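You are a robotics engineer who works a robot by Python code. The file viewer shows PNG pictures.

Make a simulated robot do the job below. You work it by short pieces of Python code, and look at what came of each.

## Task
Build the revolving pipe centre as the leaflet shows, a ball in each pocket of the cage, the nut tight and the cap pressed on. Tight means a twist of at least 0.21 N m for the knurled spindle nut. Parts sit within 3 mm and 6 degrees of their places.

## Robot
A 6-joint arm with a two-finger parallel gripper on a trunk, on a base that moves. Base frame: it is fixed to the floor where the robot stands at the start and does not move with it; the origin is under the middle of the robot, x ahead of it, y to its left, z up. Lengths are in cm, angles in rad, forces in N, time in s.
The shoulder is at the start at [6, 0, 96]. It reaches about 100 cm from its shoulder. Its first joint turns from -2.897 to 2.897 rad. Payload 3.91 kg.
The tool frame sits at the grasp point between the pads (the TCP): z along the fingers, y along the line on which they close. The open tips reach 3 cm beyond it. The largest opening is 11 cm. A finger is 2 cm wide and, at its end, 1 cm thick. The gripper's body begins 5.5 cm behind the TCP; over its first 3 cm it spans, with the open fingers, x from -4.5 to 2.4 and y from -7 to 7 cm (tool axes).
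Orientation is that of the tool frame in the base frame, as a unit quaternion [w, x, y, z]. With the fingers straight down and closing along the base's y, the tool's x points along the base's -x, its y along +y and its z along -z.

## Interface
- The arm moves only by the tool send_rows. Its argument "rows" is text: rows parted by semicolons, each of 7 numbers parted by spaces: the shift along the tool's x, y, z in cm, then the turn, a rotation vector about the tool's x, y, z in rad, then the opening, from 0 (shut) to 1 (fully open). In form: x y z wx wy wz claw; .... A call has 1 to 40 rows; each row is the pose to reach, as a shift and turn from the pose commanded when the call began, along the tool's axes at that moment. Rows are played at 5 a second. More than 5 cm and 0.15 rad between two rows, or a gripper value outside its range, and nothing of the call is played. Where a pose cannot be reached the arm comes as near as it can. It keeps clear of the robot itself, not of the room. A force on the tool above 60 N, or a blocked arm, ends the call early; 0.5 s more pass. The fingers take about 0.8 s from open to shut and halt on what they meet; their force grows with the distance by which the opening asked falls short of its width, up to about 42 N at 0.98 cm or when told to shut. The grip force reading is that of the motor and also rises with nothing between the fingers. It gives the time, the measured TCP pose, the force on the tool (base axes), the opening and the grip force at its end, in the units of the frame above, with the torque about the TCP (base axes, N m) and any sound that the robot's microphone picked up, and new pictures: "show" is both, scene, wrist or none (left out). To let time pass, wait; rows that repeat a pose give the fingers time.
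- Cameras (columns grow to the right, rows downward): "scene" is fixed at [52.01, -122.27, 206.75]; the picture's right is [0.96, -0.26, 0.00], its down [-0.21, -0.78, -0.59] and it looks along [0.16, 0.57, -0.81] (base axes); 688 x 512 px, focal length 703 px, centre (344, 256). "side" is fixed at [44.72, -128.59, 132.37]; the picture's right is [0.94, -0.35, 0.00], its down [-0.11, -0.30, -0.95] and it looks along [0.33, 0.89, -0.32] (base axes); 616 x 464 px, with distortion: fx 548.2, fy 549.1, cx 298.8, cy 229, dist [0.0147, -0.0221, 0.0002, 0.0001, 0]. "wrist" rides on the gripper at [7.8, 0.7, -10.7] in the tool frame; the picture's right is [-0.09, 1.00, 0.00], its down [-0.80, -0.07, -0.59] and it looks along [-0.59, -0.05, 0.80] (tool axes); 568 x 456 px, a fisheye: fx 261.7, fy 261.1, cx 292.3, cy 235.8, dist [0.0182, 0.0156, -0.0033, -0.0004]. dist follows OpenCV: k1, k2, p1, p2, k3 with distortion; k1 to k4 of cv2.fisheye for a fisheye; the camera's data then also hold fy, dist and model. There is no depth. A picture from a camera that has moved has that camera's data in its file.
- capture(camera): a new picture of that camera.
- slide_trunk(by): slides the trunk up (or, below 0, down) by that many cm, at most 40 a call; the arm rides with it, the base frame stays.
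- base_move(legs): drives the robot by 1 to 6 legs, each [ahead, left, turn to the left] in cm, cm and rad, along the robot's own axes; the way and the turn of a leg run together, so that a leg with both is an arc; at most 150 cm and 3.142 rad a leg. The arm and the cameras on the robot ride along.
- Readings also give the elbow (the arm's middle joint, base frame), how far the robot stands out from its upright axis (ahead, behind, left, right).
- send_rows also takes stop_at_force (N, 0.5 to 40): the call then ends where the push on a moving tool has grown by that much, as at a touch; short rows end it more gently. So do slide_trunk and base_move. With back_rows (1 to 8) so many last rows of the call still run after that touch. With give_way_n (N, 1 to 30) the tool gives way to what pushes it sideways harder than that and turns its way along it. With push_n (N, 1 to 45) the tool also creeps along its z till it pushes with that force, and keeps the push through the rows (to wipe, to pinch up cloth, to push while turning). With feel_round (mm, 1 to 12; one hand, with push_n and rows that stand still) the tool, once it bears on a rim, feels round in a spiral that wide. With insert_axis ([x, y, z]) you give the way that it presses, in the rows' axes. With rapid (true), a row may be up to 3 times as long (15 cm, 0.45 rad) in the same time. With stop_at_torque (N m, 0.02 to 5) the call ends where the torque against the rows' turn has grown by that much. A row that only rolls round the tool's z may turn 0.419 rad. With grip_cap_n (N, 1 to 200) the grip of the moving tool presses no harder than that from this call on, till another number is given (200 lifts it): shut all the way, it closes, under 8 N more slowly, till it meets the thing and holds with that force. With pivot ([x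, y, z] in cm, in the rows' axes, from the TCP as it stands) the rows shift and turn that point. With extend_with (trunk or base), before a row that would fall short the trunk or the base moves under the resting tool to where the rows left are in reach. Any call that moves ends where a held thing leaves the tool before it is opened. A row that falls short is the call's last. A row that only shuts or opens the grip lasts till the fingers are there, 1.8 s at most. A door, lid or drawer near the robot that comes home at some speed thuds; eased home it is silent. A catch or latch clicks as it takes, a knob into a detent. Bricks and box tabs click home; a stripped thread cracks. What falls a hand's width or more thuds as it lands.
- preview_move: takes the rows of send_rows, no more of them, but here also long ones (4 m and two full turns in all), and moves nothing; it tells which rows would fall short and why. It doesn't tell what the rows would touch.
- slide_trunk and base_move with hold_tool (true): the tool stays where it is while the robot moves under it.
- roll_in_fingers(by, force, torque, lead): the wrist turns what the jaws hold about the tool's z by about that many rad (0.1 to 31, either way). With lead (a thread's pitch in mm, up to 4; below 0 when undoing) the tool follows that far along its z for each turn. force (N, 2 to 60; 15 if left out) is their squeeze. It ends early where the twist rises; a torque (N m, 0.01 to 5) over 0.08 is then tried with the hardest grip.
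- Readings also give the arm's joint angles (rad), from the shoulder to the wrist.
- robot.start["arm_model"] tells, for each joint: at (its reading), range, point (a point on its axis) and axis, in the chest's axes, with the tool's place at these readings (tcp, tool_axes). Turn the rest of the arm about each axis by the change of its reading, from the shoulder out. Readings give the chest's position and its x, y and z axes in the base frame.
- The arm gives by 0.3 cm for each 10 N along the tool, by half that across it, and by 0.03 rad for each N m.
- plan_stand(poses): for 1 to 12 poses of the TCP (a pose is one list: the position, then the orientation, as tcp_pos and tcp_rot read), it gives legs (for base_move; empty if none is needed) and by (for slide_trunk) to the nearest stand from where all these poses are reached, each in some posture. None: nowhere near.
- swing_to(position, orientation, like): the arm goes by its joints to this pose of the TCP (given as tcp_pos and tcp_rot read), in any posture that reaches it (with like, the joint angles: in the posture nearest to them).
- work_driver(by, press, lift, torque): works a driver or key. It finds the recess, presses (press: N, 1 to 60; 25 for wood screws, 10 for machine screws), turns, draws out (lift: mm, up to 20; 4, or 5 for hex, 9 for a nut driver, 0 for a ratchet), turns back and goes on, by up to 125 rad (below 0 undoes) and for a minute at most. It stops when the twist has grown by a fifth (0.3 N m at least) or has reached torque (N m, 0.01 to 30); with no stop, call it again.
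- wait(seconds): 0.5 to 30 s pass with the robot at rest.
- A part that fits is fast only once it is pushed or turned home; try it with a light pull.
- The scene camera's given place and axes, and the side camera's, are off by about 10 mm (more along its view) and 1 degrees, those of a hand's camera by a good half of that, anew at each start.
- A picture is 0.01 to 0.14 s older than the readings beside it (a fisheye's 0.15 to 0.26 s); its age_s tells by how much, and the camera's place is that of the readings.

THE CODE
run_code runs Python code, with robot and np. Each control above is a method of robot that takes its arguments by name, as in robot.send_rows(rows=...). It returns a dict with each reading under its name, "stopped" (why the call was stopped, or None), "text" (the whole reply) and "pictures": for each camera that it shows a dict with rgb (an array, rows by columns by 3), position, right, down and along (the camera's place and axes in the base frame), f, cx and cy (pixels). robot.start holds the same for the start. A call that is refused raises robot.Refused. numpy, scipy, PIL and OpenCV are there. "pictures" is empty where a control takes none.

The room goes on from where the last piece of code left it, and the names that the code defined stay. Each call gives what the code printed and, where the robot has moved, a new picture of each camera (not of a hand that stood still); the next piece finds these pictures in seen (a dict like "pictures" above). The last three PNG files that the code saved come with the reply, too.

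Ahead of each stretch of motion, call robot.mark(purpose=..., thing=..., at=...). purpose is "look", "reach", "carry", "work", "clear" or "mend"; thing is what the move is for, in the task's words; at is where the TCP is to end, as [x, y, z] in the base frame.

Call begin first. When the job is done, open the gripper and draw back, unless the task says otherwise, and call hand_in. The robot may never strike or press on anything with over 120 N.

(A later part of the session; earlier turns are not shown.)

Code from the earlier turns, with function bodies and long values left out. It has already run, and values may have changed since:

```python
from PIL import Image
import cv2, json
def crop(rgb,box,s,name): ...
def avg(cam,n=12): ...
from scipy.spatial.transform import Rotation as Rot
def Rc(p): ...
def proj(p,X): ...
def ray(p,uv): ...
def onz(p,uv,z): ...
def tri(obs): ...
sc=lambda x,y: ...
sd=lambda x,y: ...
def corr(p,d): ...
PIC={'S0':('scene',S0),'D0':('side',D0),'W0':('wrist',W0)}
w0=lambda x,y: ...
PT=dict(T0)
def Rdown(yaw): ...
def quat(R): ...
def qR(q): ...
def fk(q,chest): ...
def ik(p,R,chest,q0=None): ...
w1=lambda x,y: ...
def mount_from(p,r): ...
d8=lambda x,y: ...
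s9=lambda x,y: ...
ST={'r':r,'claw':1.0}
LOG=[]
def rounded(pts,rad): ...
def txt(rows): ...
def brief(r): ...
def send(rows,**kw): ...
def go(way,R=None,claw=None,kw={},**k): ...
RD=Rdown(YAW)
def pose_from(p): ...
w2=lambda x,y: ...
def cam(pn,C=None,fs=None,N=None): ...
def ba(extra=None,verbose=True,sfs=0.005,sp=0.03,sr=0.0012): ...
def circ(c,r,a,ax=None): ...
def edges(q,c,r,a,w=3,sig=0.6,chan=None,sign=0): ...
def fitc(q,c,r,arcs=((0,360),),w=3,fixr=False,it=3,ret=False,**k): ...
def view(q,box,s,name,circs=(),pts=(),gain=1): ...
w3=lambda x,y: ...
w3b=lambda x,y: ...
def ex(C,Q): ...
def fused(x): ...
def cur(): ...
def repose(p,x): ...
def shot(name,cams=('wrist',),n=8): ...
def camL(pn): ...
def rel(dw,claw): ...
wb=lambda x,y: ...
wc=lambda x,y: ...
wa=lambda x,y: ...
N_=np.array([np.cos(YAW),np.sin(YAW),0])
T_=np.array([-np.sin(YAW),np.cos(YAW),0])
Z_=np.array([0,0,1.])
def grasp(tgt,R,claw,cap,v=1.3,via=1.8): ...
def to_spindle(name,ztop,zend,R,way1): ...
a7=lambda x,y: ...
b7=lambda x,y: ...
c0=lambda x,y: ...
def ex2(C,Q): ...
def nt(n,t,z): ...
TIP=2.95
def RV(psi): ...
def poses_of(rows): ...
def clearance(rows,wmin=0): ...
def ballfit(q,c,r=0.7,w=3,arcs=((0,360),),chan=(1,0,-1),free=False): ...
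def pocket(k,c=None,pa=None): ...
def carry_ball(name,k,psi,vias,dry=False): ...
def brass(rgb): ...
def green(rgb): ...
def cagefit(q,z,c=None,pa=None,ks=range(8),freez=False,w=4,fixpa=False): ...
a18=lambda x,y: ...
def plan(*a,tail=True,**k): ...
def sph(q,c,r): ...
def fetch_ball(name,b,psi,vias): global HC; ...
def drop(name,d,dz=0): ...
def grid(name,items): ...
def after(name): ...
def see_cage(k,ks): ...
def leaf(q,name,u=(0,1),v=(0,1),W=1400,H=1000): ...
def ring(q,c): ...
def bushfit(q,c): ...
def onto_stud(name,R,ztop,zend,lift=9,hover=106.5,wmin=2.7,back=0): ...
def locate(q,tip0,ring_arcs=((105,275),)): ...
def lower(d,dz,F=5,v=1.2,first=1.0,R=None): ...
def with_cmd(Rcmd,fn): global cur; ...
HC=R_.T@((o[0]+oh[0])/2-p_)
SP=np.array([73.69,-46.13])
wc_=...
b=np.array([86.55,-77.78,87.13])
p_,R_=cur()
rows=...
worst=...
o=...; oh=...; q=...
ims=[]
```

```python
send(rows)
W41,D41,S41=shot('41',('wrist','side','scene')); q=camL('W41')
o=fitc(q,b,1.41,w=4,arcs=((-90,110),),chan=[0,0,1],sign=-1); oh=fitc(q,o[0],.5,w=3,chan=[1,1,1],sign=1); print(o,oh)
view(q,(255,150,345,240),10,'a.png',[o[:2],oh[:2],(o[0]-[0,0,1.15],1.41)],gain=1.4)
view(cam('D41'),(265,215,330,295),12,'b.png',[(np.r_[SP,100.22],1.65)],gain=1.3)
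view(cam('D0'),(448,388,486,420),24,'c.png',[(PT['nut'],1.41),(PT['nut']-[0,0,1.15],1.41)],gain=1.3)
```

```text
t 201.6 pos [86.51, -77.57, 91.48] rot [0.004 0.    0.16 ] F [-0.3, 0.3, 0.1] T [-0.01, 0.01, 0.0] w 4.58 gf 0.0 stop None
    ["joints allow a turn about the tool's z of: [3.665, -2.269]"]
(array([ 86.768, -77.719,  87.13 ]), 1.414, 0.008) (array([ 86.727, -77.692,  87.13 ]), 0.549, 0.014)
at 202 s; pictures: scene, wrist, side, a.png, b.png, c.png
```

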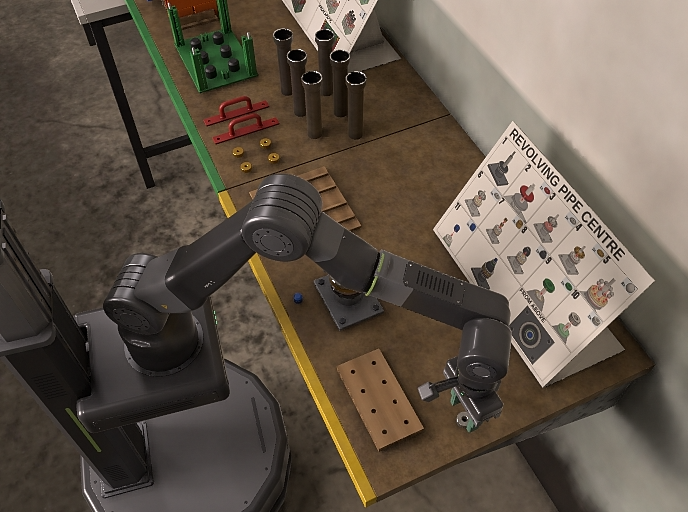

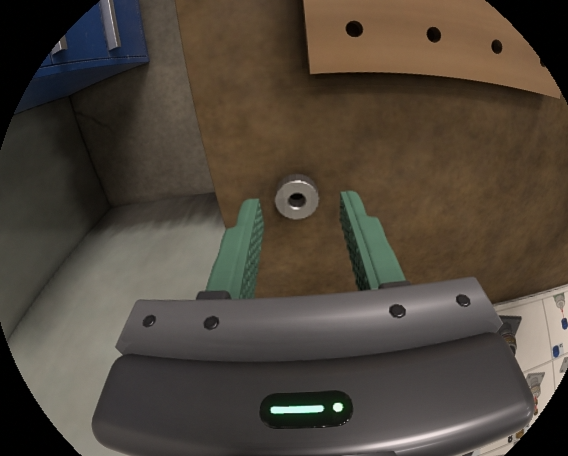

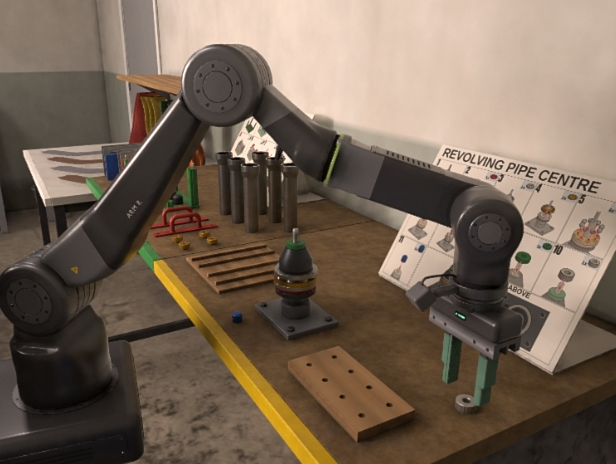

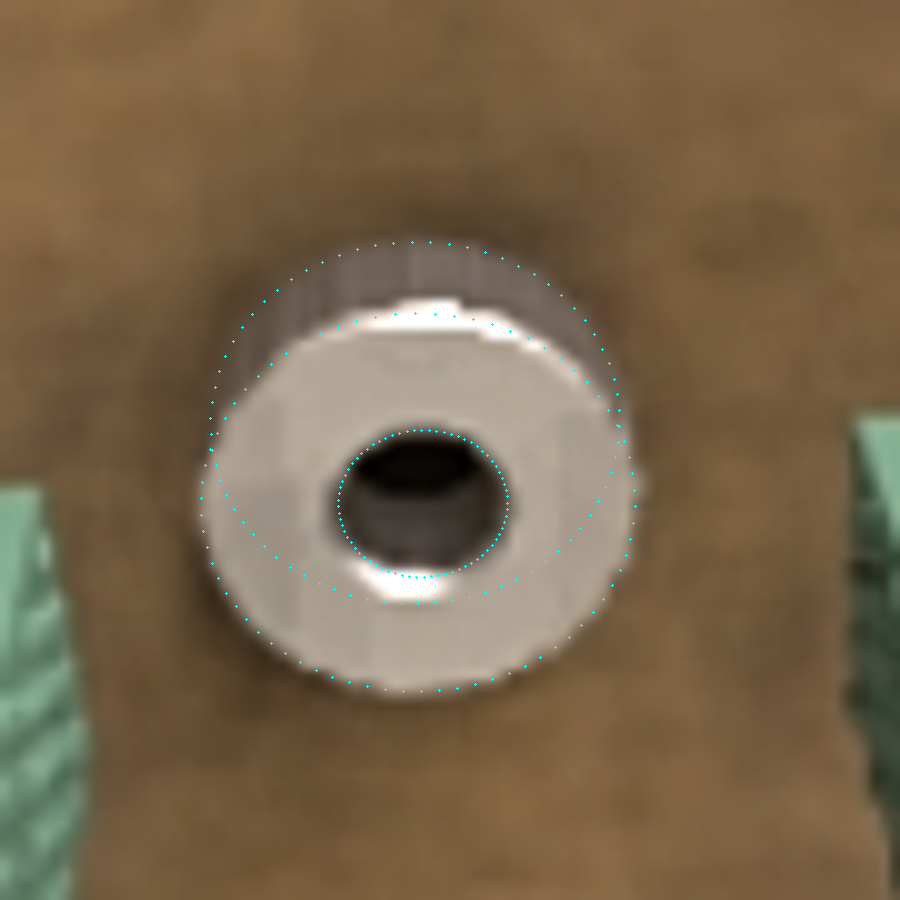

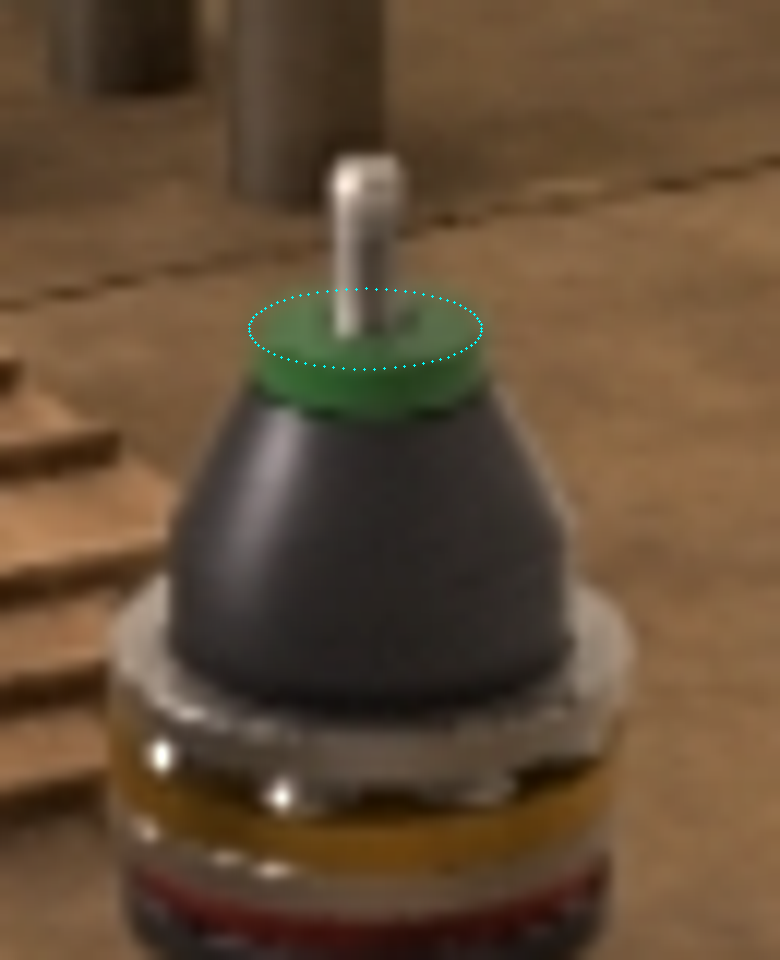

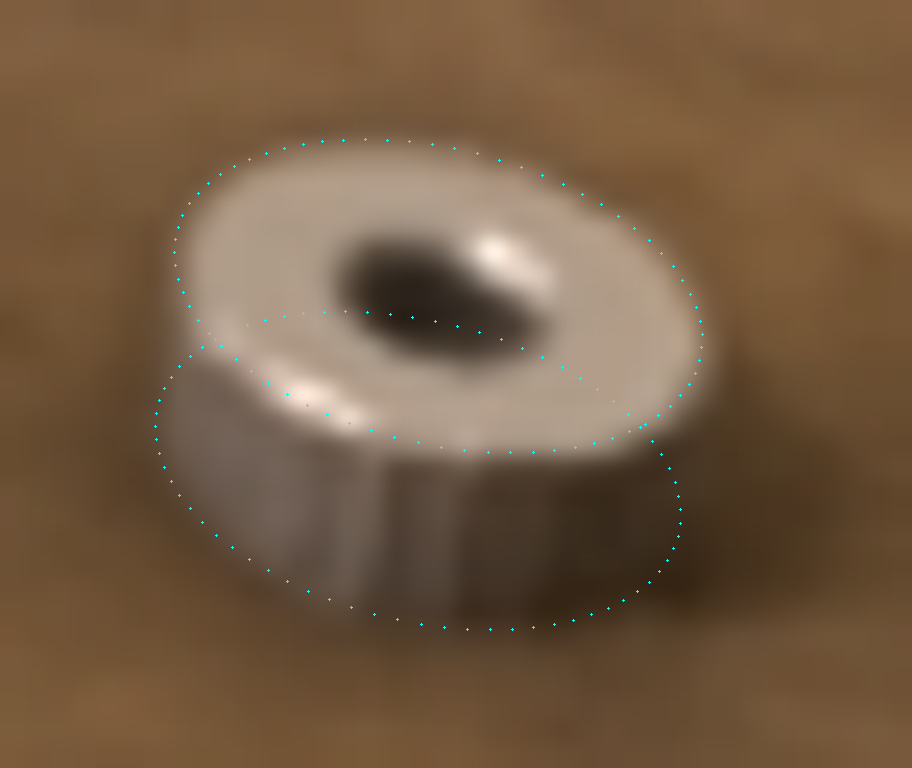

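```python
c=(o[0]*2+oh[0])/3
grasp(np.r_[c[:2],86.22+TIP],RD,0.39,25,v=1.0)
def nutfit(q,c):
    oh=fitc(q,c,.55,w=3,chan=[1,1,1],sign=1,arcs=((60,320),)); o=fitc(q,c,1.41,w=2.5,arcs=((-45,60),),chan=[0,0,1],sign=-1,fixr=True); print('  nut',o,oh); return (o[0]+oh[0])/2
W42=shot('42'); q=camL('W42'); p_,R_=cur(); c=nutfit(q,c)
HC=R_.T@(c-p_); print(HC)
view(q,(255,170,345,260),8,'b.png',[(c,1.41),(c,.55)],gain=1.4)
if 2.6<ST['r']['grip_width']<3.0:
    onto_stud('knurled nut',RD,104.25,101.4,hover=106.3,wmin=2.8)
    W43,D43=shot('43',('wrist','side')); q=camL('W43'); p_,R_=cur(); wc_=p_+R_@HC; print('nut',wc_)
    og=fitc(q,np.r_[SP,100.25],1.65,w=4,arcs=((100,280),),chan=[-1,1,0],sign=-1); print('washer',og)
    view(q,(245,130,355,255),8,'a.png',[og[:2],(np.r_[og[0][:2],102.57],.41),(wc_,.55),(wc_,1.41)],gain=1.4)
    view(cam('D43'),(275,205,320,250),22,'c.png',[(wc_,1.41),(wc_-[0,0,1.15],1.41),(np.r_[SP,102.57],.41),(np.r_[SP,100.25],1.65)],gain=1.4)
```

```text
t 203.9 pos [86.71, -77.71, 89.14] rot [0.002 0.004 0.16 ] F [1.0, -0.5, -0.1] T [0.04, -0.04, 0.0] w 2.69 gf 24.0 stop None
    ['mean force: [0.05, -0.03, 0.2]', "joints allow a turn about the tool's z of: [3.665, -2.269]"]
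  nut (array([ 86.655, -77.689,  87.13 ]), 1.41, 0.007) (array([ 86.656, -77.667,  87.13 ]), 0.574, 0.006)
[0.003 0.029 1.994]
18 (1.1, 'f+', 17)
t 208.4 pos [73.86, -46.19, 106.01] rot [-0.004 -0.004  0.162] F [-1.1, 0.5, 0.1] T [-0.02, 0.0, 0.01] w 2.69 gf 23.8 stop None
    ["joints allow a turn about the tool's z of: [3.142, -2.793]"]
nut [ 73.839 -46.16  104.004]
washer (array([ 73.34 , -46.313, 100.25 ]), 1.552, 0.007)
at 208 s; pictures: scene, wrist, side, b.png, a.png, c.png
```

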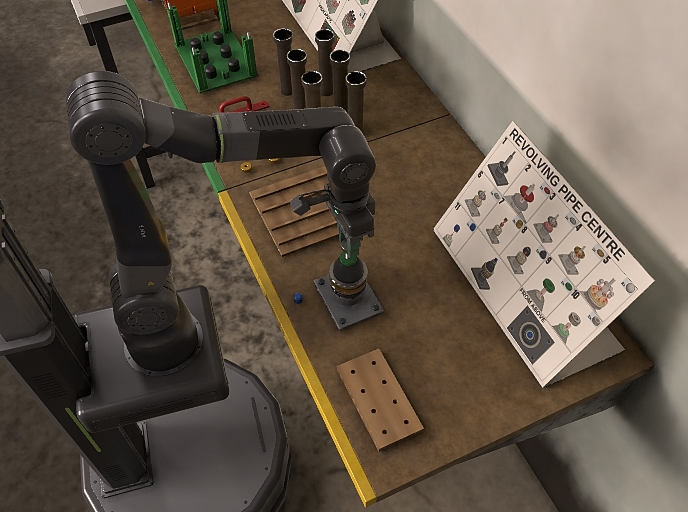

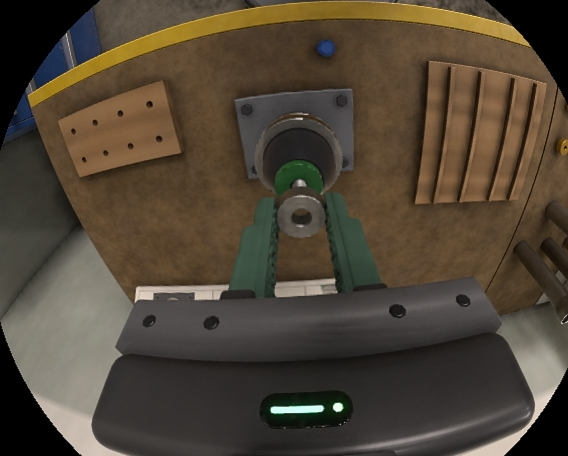

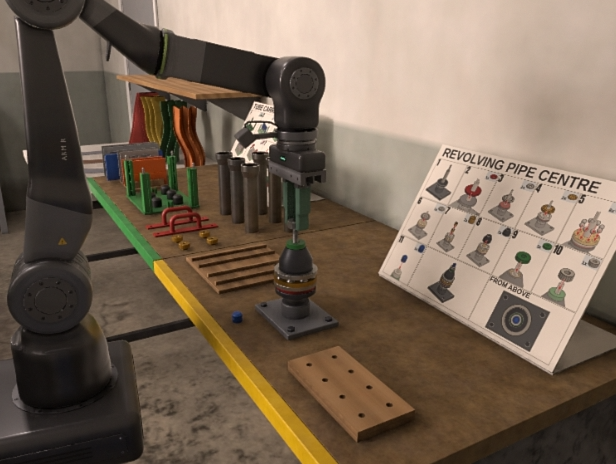

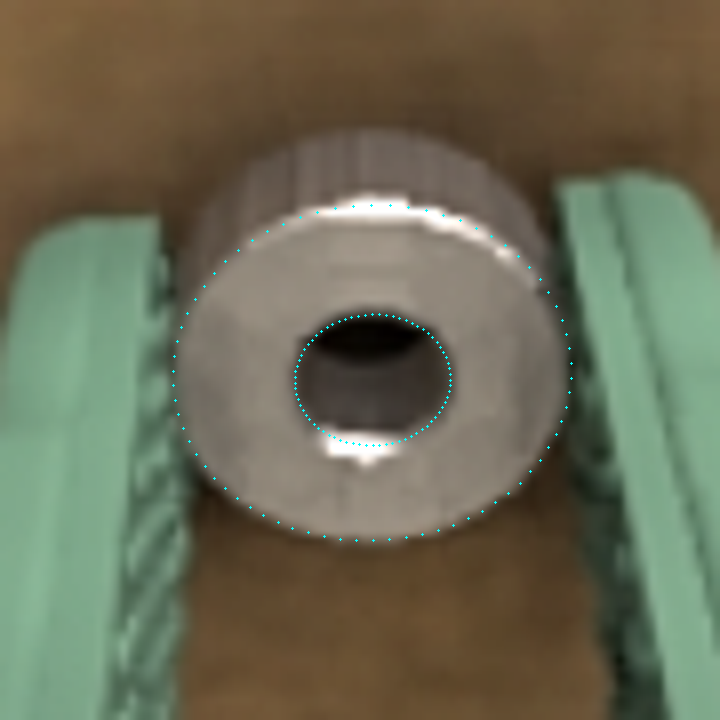

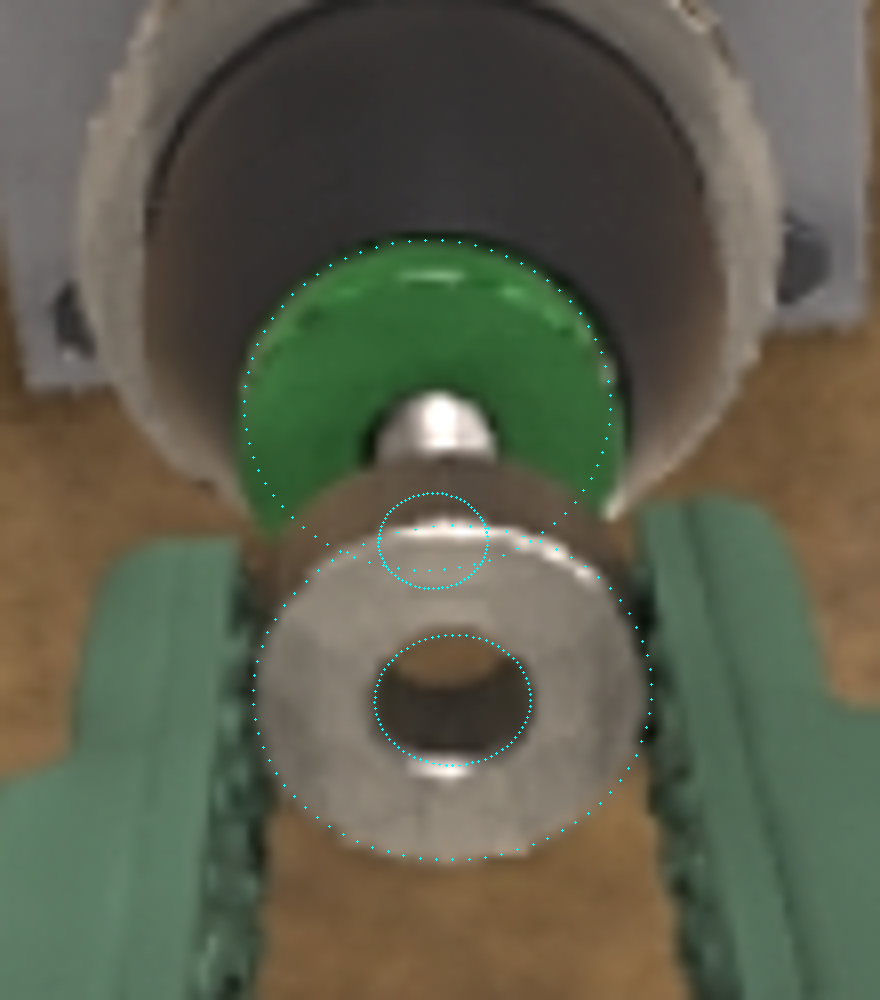

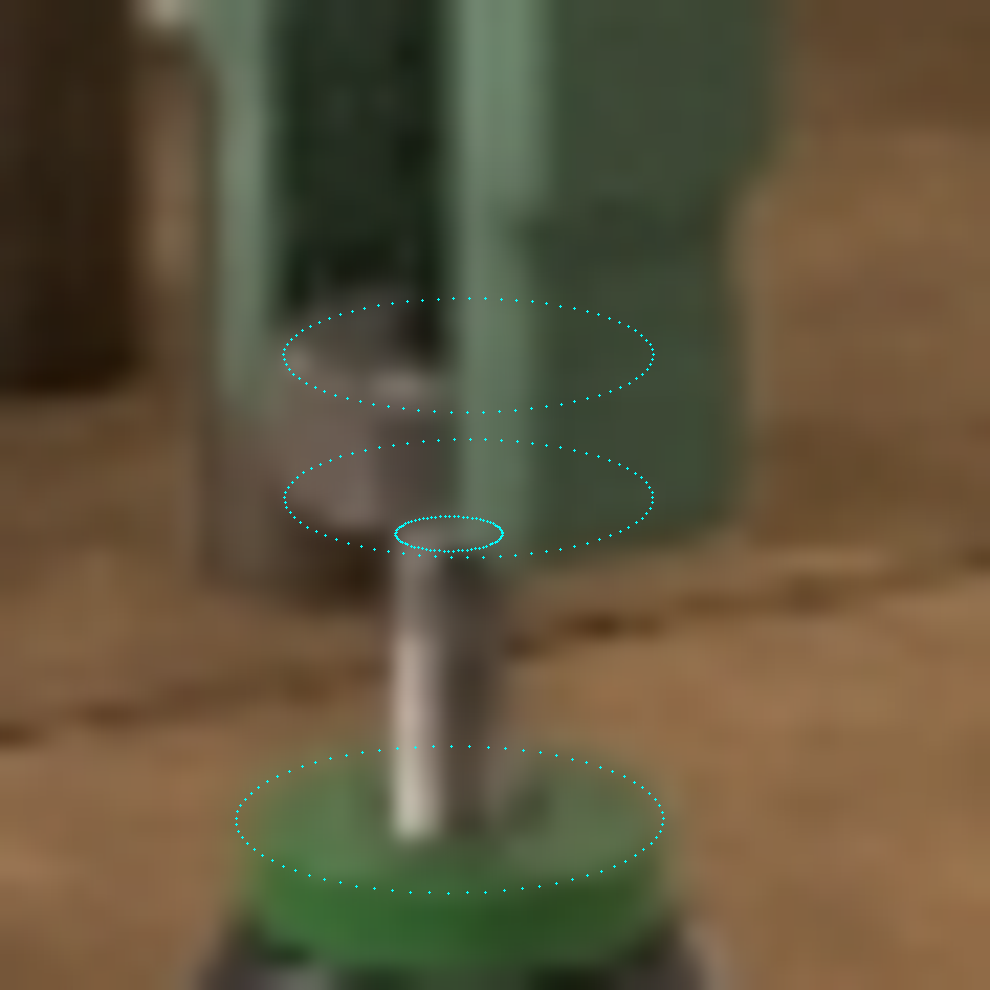

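```python
f8=lambda x,y:[245+x/8-.5,130+y/8-.5]
s0=onz(q,f8(437,391),100.25)[0]+0.5*N_; w0_=onz(q,f8(432,275),100.2)[0]+1.6*N_; nc=onz(q,f8(451.5,699),wc_[2])[0]
print(s0,w0_,nc,'d N,T',[( (x-nc)@N_,(x-nc)@T_) for x in(s0,w0_)])
for pn in('W39','W43'):
    qq=cam(pn); print(pn,[fitc(qq,PT[k],.62,w=3,chan=[1,1,1],sign=1)[0]-PT[k] for k in('bolt0','bolt1')],PIC[pn][1]['tcp'][0])
def prof(pn,v0,v1,u0=280,u1=314):
    return PIC[pn][1]['rgb'][v0:v1,u0:u1].astype(float).mean(0)
for pn,v in(('D39',(216,220)),('D40',(236,240)),('D43',(217,221))):
    a=prof(pn,*v); print(pn,a[:,1].round().astype(int))
```

```text
[ 73.636 -46.171 100.25 ] [ 73.692 -46.117 100.2  ] [ 73.818 -46.171 104.004] d N,T [(np.float64(-0.18051692161901386), np.float64(0.029186022315329716)), (np.float64(-0.1157851082654436), np.float64(0.07323600240998265))]
W39 [array([-0.07, -0.13,  0.  ]), array([-0.037, -0.089,  0.   ])] [ 73.712 -46.273 106.256]
W43 [array([ 0.008, -0.06 ,  0.   ]), array([0.019, 0.001, 0.   ])] [ 73.852 -46.182 106.009]
D39 [24 41 56 53 80 70 56 33 31 32 31 34 32 35 34 50 82 88 82 66 52 49 49 50 50 51 52 50 52 68 68 66 65 65]
D40 [63 64 65 68 67 58 52 32 30 31 26 22 45 93 76 63 80 81 72 55 46 46 46 47 47 48 47 48 70 84 82 80 78 79]
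D43 [23 37 50 54 56 77 78 55 38 42 38 40 38 30 23 51 84 82 76 58 50 48 50 51 52 52 52 51 58 69 66 64 64 64]
at 208 s; pictures: none, as the robot has not moved
```

```python
Rh=Rot.from_matrix([R_,RD]).mean(weights=[1,1.5]).as_matrix()
lower((-0.12*N_+0.03*T_)[:2],101.3-wc_[2],F=6,first=0.12,v=0.35,R=Rh)
W44,D44=shot('44',('wrist','side')); q=camL('W44'); p_,R_=cur(); wc_=p_+R_@HC; print(wc_, nutfit(q,wc_))
view(q,(245,140,355,265),8,'a.png',[(wc_,1.41),(wc_,.55),(np.r_[wc_[:2],102.57],.41)],gain=1.4)
view(cam('D44'),(275,205,320,255),20,'b.png',[(wc_,1.41),(wc_-[0,0,1.15],1.41)],gain=1.4)
```

```text
t 210.6 pos [73.67, -46.25, 104.18] rot [0.   0.   0.16] F [-0.1, 3.5, -1.4] T [0.08, 0.01, 0.01] w 2.69 gf 23.7 stop stopped in row 8: the force on the tool changed by as much as was asked; the commanded pose now lies on the row's line, as far along as the tool got
    ["joints allow a turn about the tool's z of: [3.142, -2.793]", "stopped in row 8: the force on the tool changed by as much as was asked; the commanded pose now lies on the row's line, as far along as the tool got"]
  nut (array([ 73.754, -46.183, 102.096]), 1.41, 0.008) (array([ 73.757, -46.195, 102.096]), 0.627, 0.013)
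[ 73.714 -46.185 102.096] [ 73.756 -46.189 102.096]
at 211 s; pictures: scene, wrist, side, a.png, b.png
```

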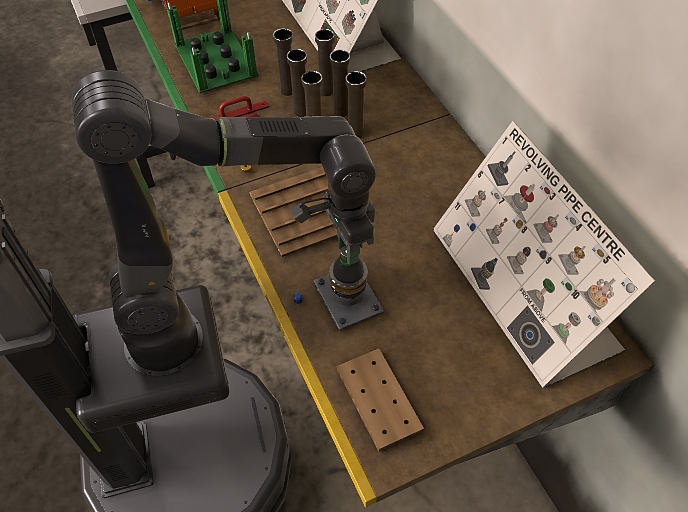

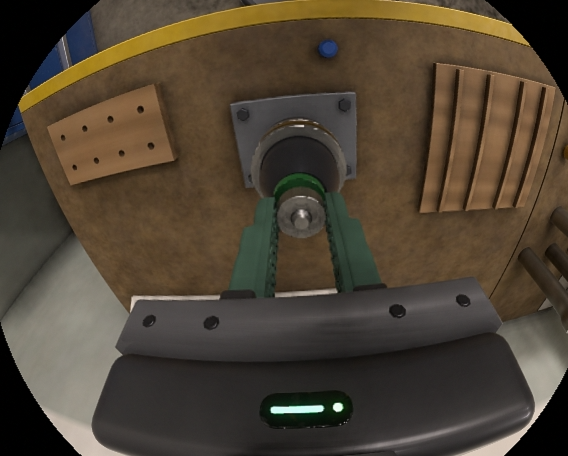

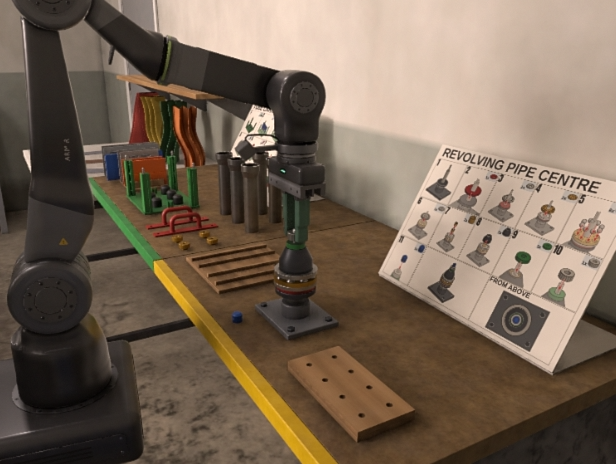

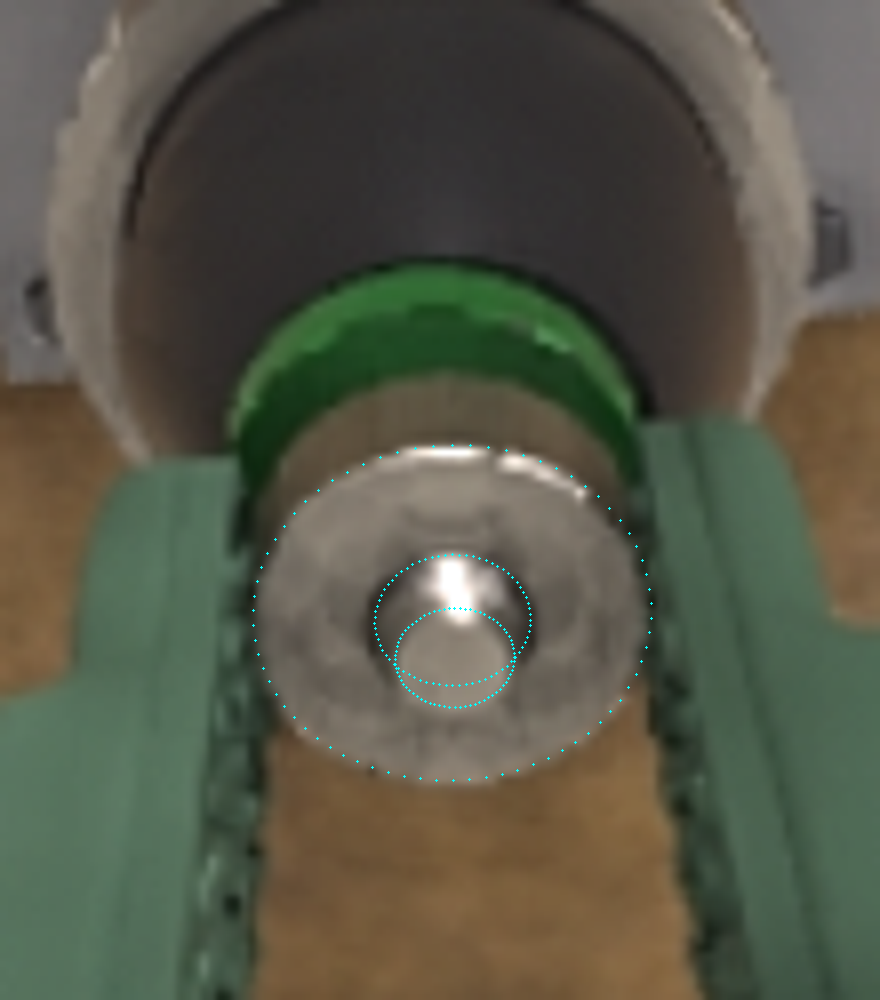

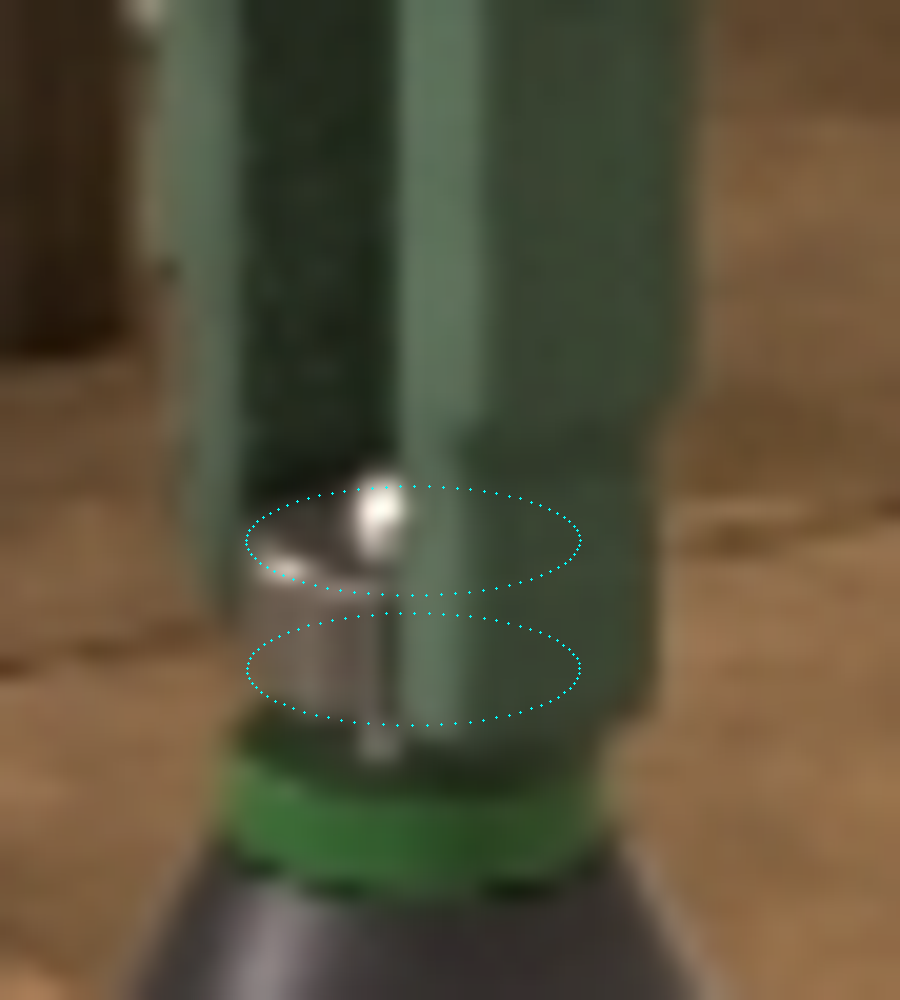

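```python
print(ST['r']['text'])
print(cur())
```

```text
clock: 210.6
tcp_pos: [73.67, -46.25, 104.18]
tcp_rot: [0.0, -0.08, 0.997, 0.0]
wrist_force: [-0.1, 3.5, -1.4]
ft_torque: [0.08, 0.01, 0.01]
grip_width: 2.69
grip_force: 23.7
joint angles: [-0.028, 0.243, 0.0, 1.595, 0.002, 1.304, -0.133]
elbow: [40.05, -40.46, 138.62]
joints allow a turn about the tool's z of: [3.142, -2.793]
trunk travel left (down, up): [-37.5, 16.5]
robot x, y, heading: [28.81, -40.69, 0.0]
stands out: [49.8, 28.0, 28.0, 28.0]
chest position: [28.55, -40.71, 96.02]
chest axes: [[1.0, 0.0001, -0.0006], [-0.0001, 1.0, -0.0003], [0.0006, 0.0003, 1.0]]
stopped in row 8: the force on the tool changed by as much as was asked; the commanded pose now lies on the row's line, as far along as the tool got
(array([ 73.722, -46.214, 104.09 ]), array([[-0.987, -0.16 , -0.   ],
       [-0.16 ,  0.987,  0.001],
       [ 0.   ,  0.001, -1.   ]]))
at 211 s; pictures: none, as the robot has not moved
```

```python
shot('n0',('wrist','side','scene'))
qd=cam('Dn0'); qs=cam('Sn0'); qw=camL('Wn0')
view(qd,(265,195,330,265),12,'a.png',pts=[np.r_[SP,100.25],np.r_[SP,102.57]])
u=proj(qs,[np.r_[SP,101]])[0]; print(u)
view(qs,(int(u[0])-40,int(u[1])-40,int(u[0])+40,int(u[1])+40),10,'b.png')
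view(qw,(170,130,420,380),3.5,'c.png')
```

```text
[347.502 253.488]
at 211 s; pictures: a.png, b.png, c.png
```

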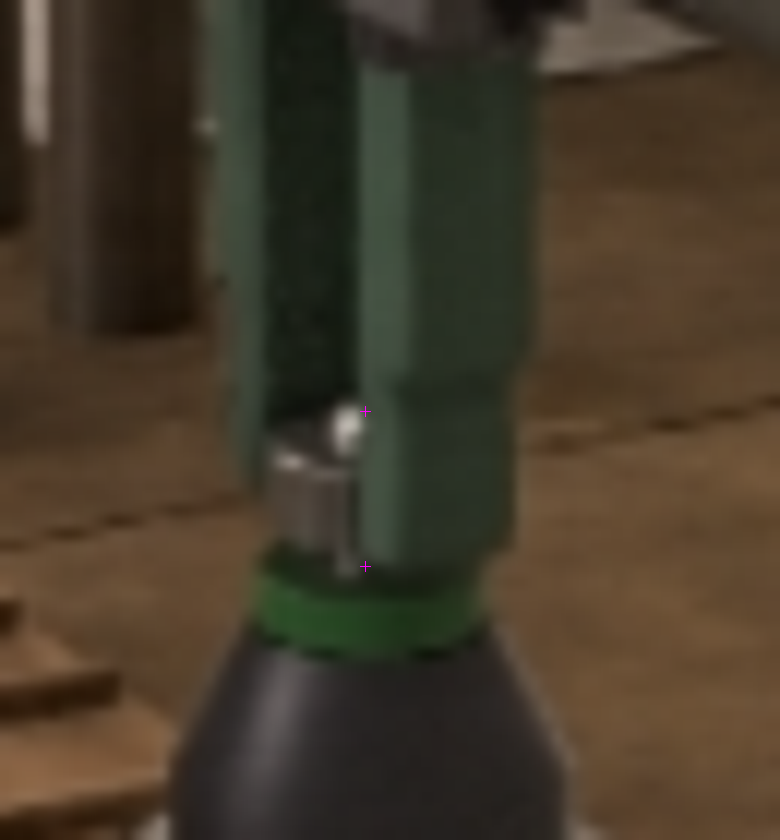

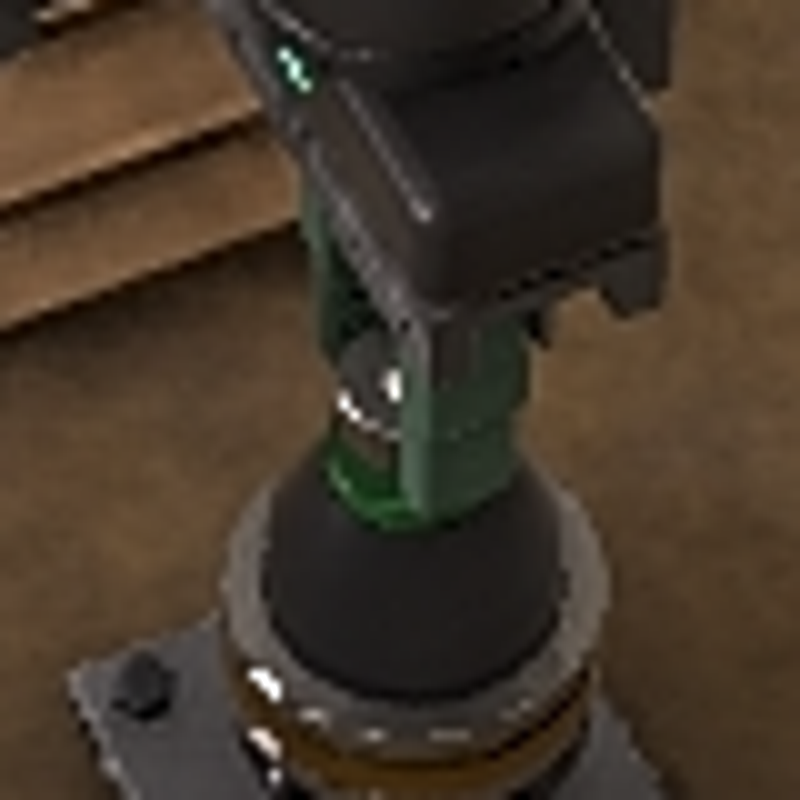

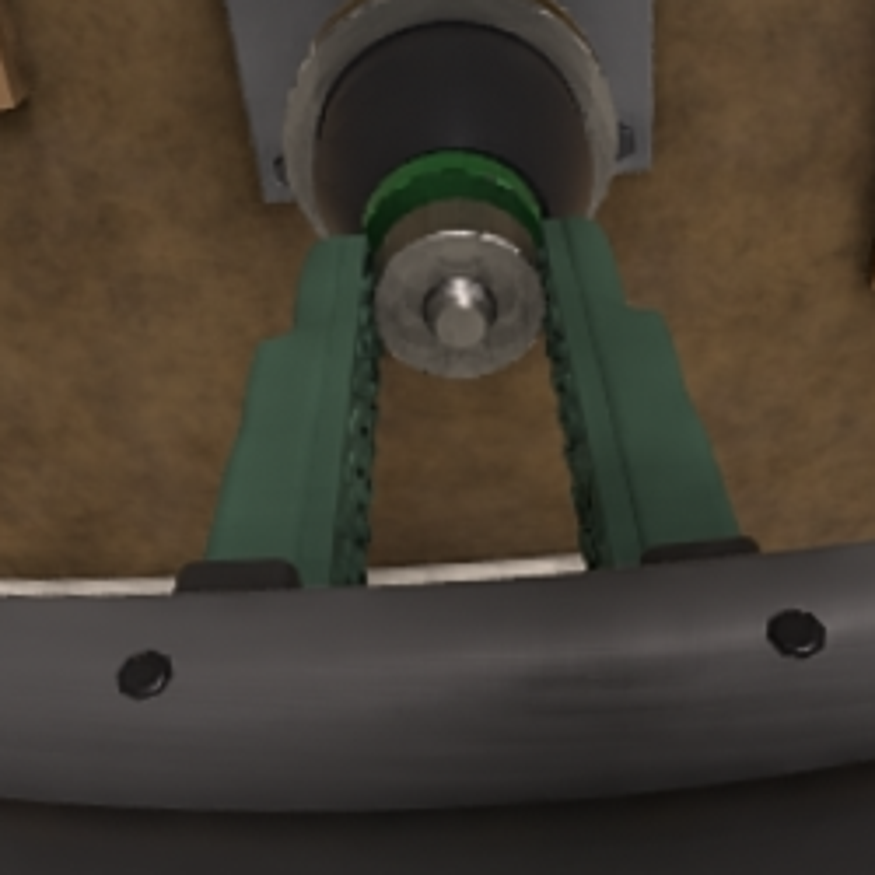

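```python
view(qs,(0,0,688,512),1.6,'a.png',circs=[(np.r_[SP,110],12)])
view(qd,(0,0,616,464),1.6,'b.png',circs=[(np.r_[SP,110],12)])
```

```text
at 211 s; pictures: a.png, b.png
```

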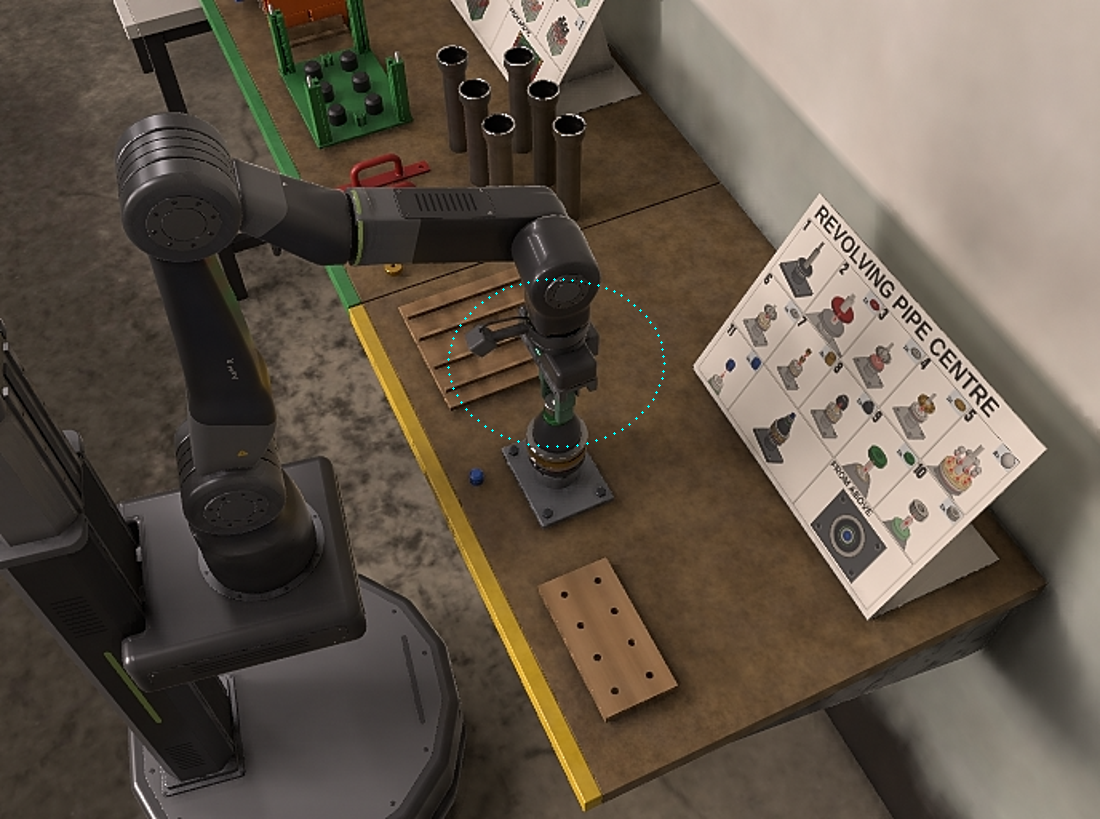

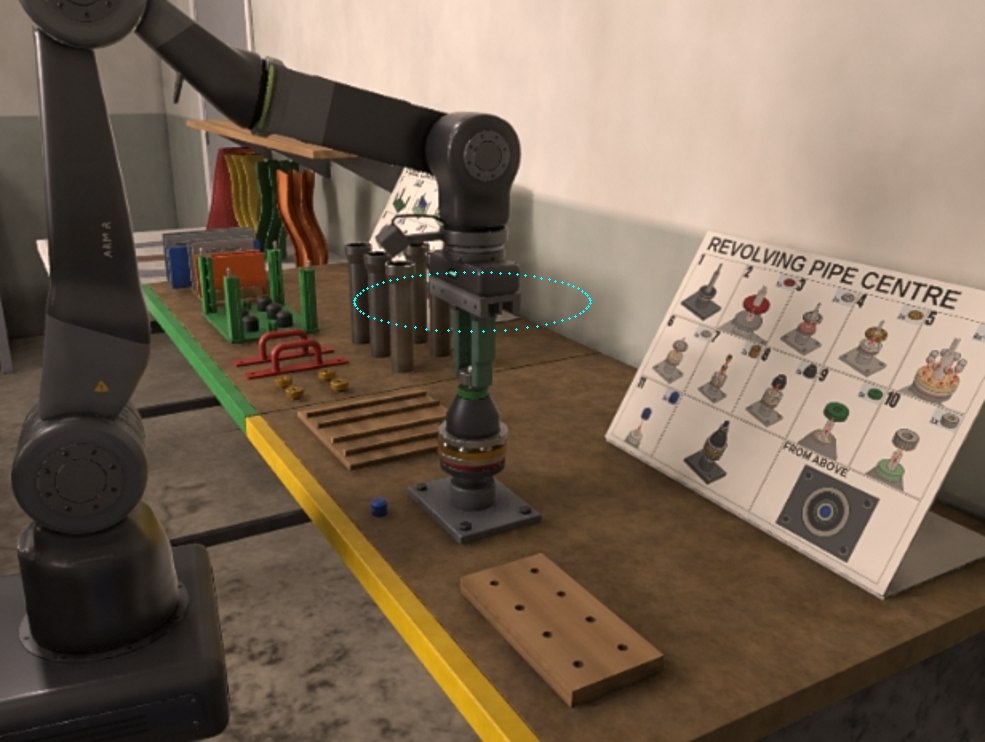

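```python
robot.mark(purpose='work',thing='knurled nut',at=[SP[0],SP[1],103.5])
rows=[[0,0.05,0,0,0,a,0] for a in (0.1,0.32,0.6,0.9,1.18,1.4,1.5)]
r=send(rows,push_n=4,stop_at_torque=0.25)
print(cur()); print(r['text'])
```

```text
t 212.4 pos [73.68, -46.2, 104.0] rot [ 0.     0.002 -1.34 ] F [-0.7, 0.8, 3.3] T [0.0, -0.04, 0.02] w 2.69 gf 23.8 stop None
    ["joints allow a turn about the tool's z of: [1.571, -4.363]"]
(array([ 73.689, -46.223, 103.949]), array([[-0.229,  0.973, -0.001],
       [ 0.973,  0.229,  0.   ],
       [ 0.   , -0.001, -1.   ]]))
clock: 212.4
tcp_pos: [73.68, -46.2, 104.0]
tcp_rot: [-0.001, 0.621, 0.784, 0.0]
wrist_force: [-0.7, 0.8, 3.3]
ft_torque: [0.0, -0.04, 0.02]
grip_width: 2.69
grip_force: 23.8
joint angles: [-0.028, 0.243, 0.0, 1.599, 0.0, 1.3, 1.368]
elbow: [40.05, -40.46, 138.62]
joints allow a turn about the tool's z of: [1.571, -4.363]
trunk travel left (down, up): [-37.5, 16.5]
robot x, y, heading: [28.81, -40.69, 0.0]
stands out: [51.0, 28.0, 28.0, 28.0]
chest position: [28.52, -40.74, 96.03]
chest axes: [[1.0, 0.0, -0.0002], [0.0, 1.0, 0.0], [0.0002, 0.0, 1.0]]
at 212 s; pictures: scene, wrist, side
```

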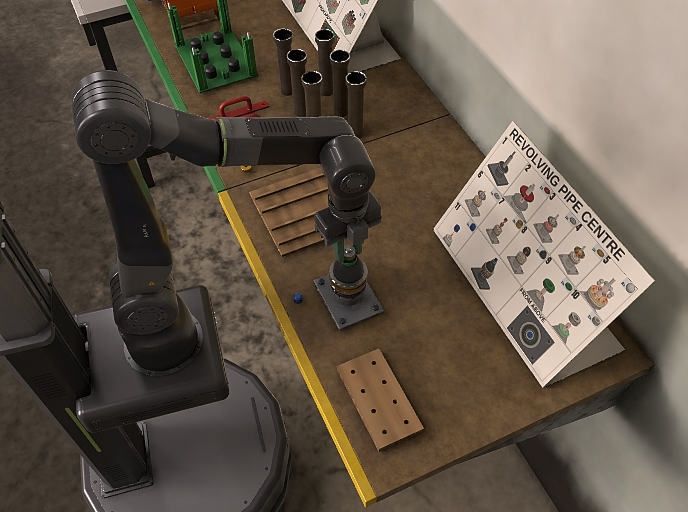

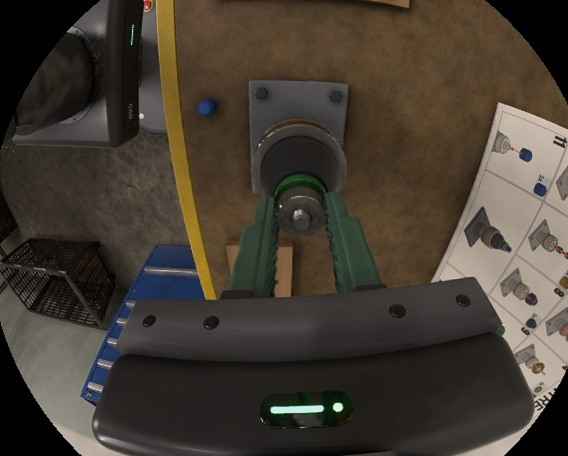

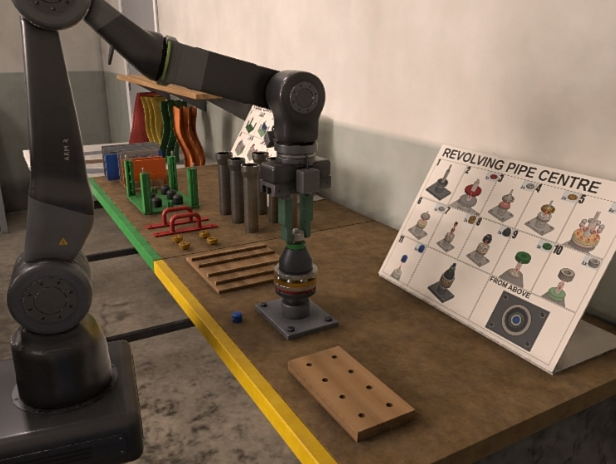

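```python
shot('n1',('wrist','side','scene'))
qd=cam('Dn1'); qs=cam('Sn1'); qw=camL('Wn1')
view(qd,(275,215,320,260),18,'a.png',pts=[np.r_[SP,100.25],np.r_[SP,102.57]],gain=1.5)
view(qw,(240,160,360,280),7,'c.png')
t,R=cur(); c=nutfit(qw,t+R@HC); print(R.T@(c-t))
```

```text
nut (array([ 73.717, -46.363, 101.955]), 1.41, 0.015) (array([ 73.611, -46.15 , 101.955]), 0.589, 0.029)
[-0.028 -0.031  1.994]
at 212 s; pictures: a.png, c.png
```

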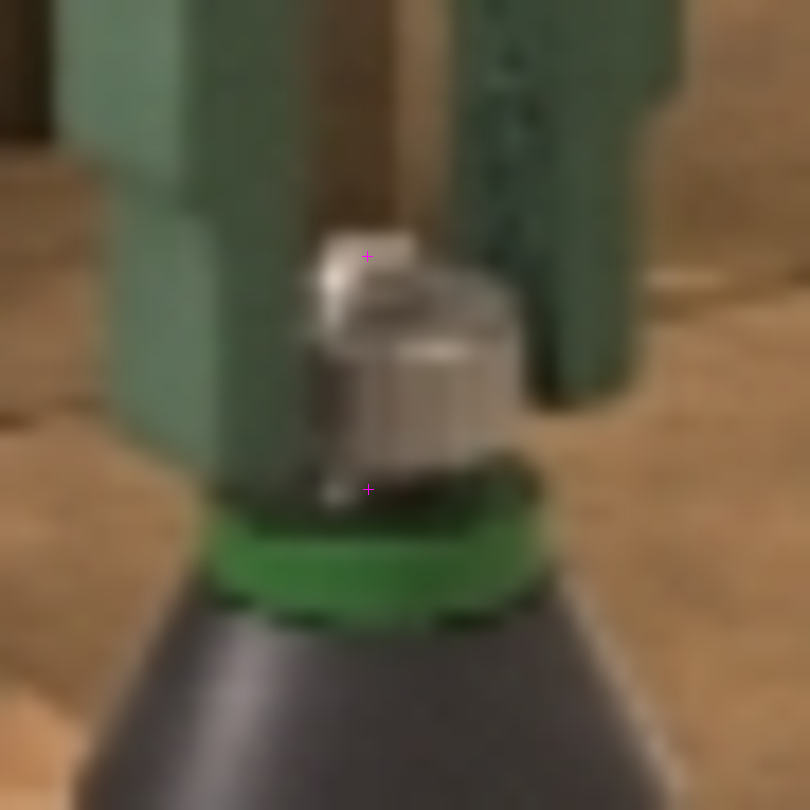

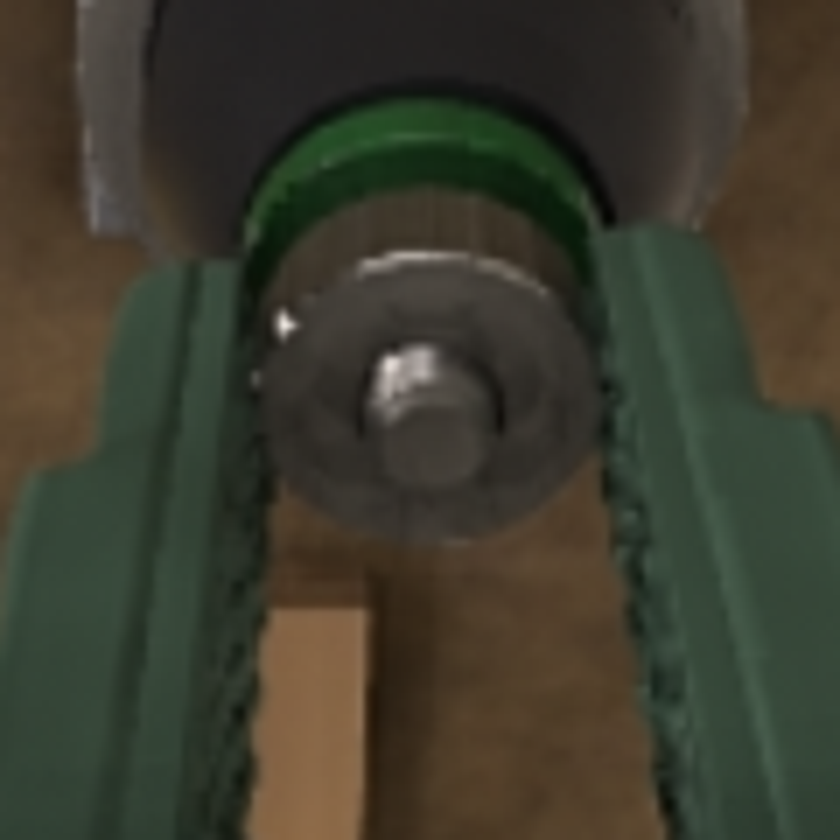

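```python
robot.mark(purpose='work',thing='knurled nut',at=[SP[0],SP[1],103.5])
r=robot.roll_in_fingers(by=19,force=15,torque=0.3,lead=1.5); ST['r']=r; ST['claw']=r['grip_width']/11; LOG.append(r)
print(r['text']); print(cur())
shot('n2',('wrist','side'))
qd=cam('Dn2'); qw=camL('Wn2')
view(qd,(275,215,320,260),18,'a.png',pts=[np.r_[SP,100.25],np.r_[SP,102.57]],gain=1.5)
view(qw,(240,160,360,280),7,'c.png')
```

```text
clock: 271.1
tcp_pos: [73.62, -46.17, 103.69]
tcp_rot: [0.0, 0.961, 0.277, 0.0]
wrist_force: [1.0, -0.2, 0.0]
mean force: [0.32, -0.21, -0.47]
ft_torque: [0.01, 0.01, -0.02]
grip_width: 4.22
grip_force: 0.1
joint angles: [-0.03, 0.246, 0.0, 1.606, 0.0, 1.29, 2.611]
elbow: [40.37, -40.35, 138.63]
trunk travel left (down, up): [-37.5, 16.5]
robot x, y, heading: [28.81, -40.69, 0.0]
stands out: [54.6, 28.0, 28.0, 28.0]
chest position: [28.55, -40.74, 96.03]
chest axes: [[1.0, 0.0, -0.0005], [0.0, 1.0, 0.0001], [0.0005, -0.0001, 1.0]]
fingers rolled: 16.93
strokes: 6
(array([ 73.666, -46.161, 103.613]), array([[ 0.847,  0.532, -0.   ],
       [ 0.532, -0.847, -0.   ],
       [-0.   ,  0.   , -1.   ]]))
at 271 s; pictures: scene, wrist, side, a.png, c.png
```

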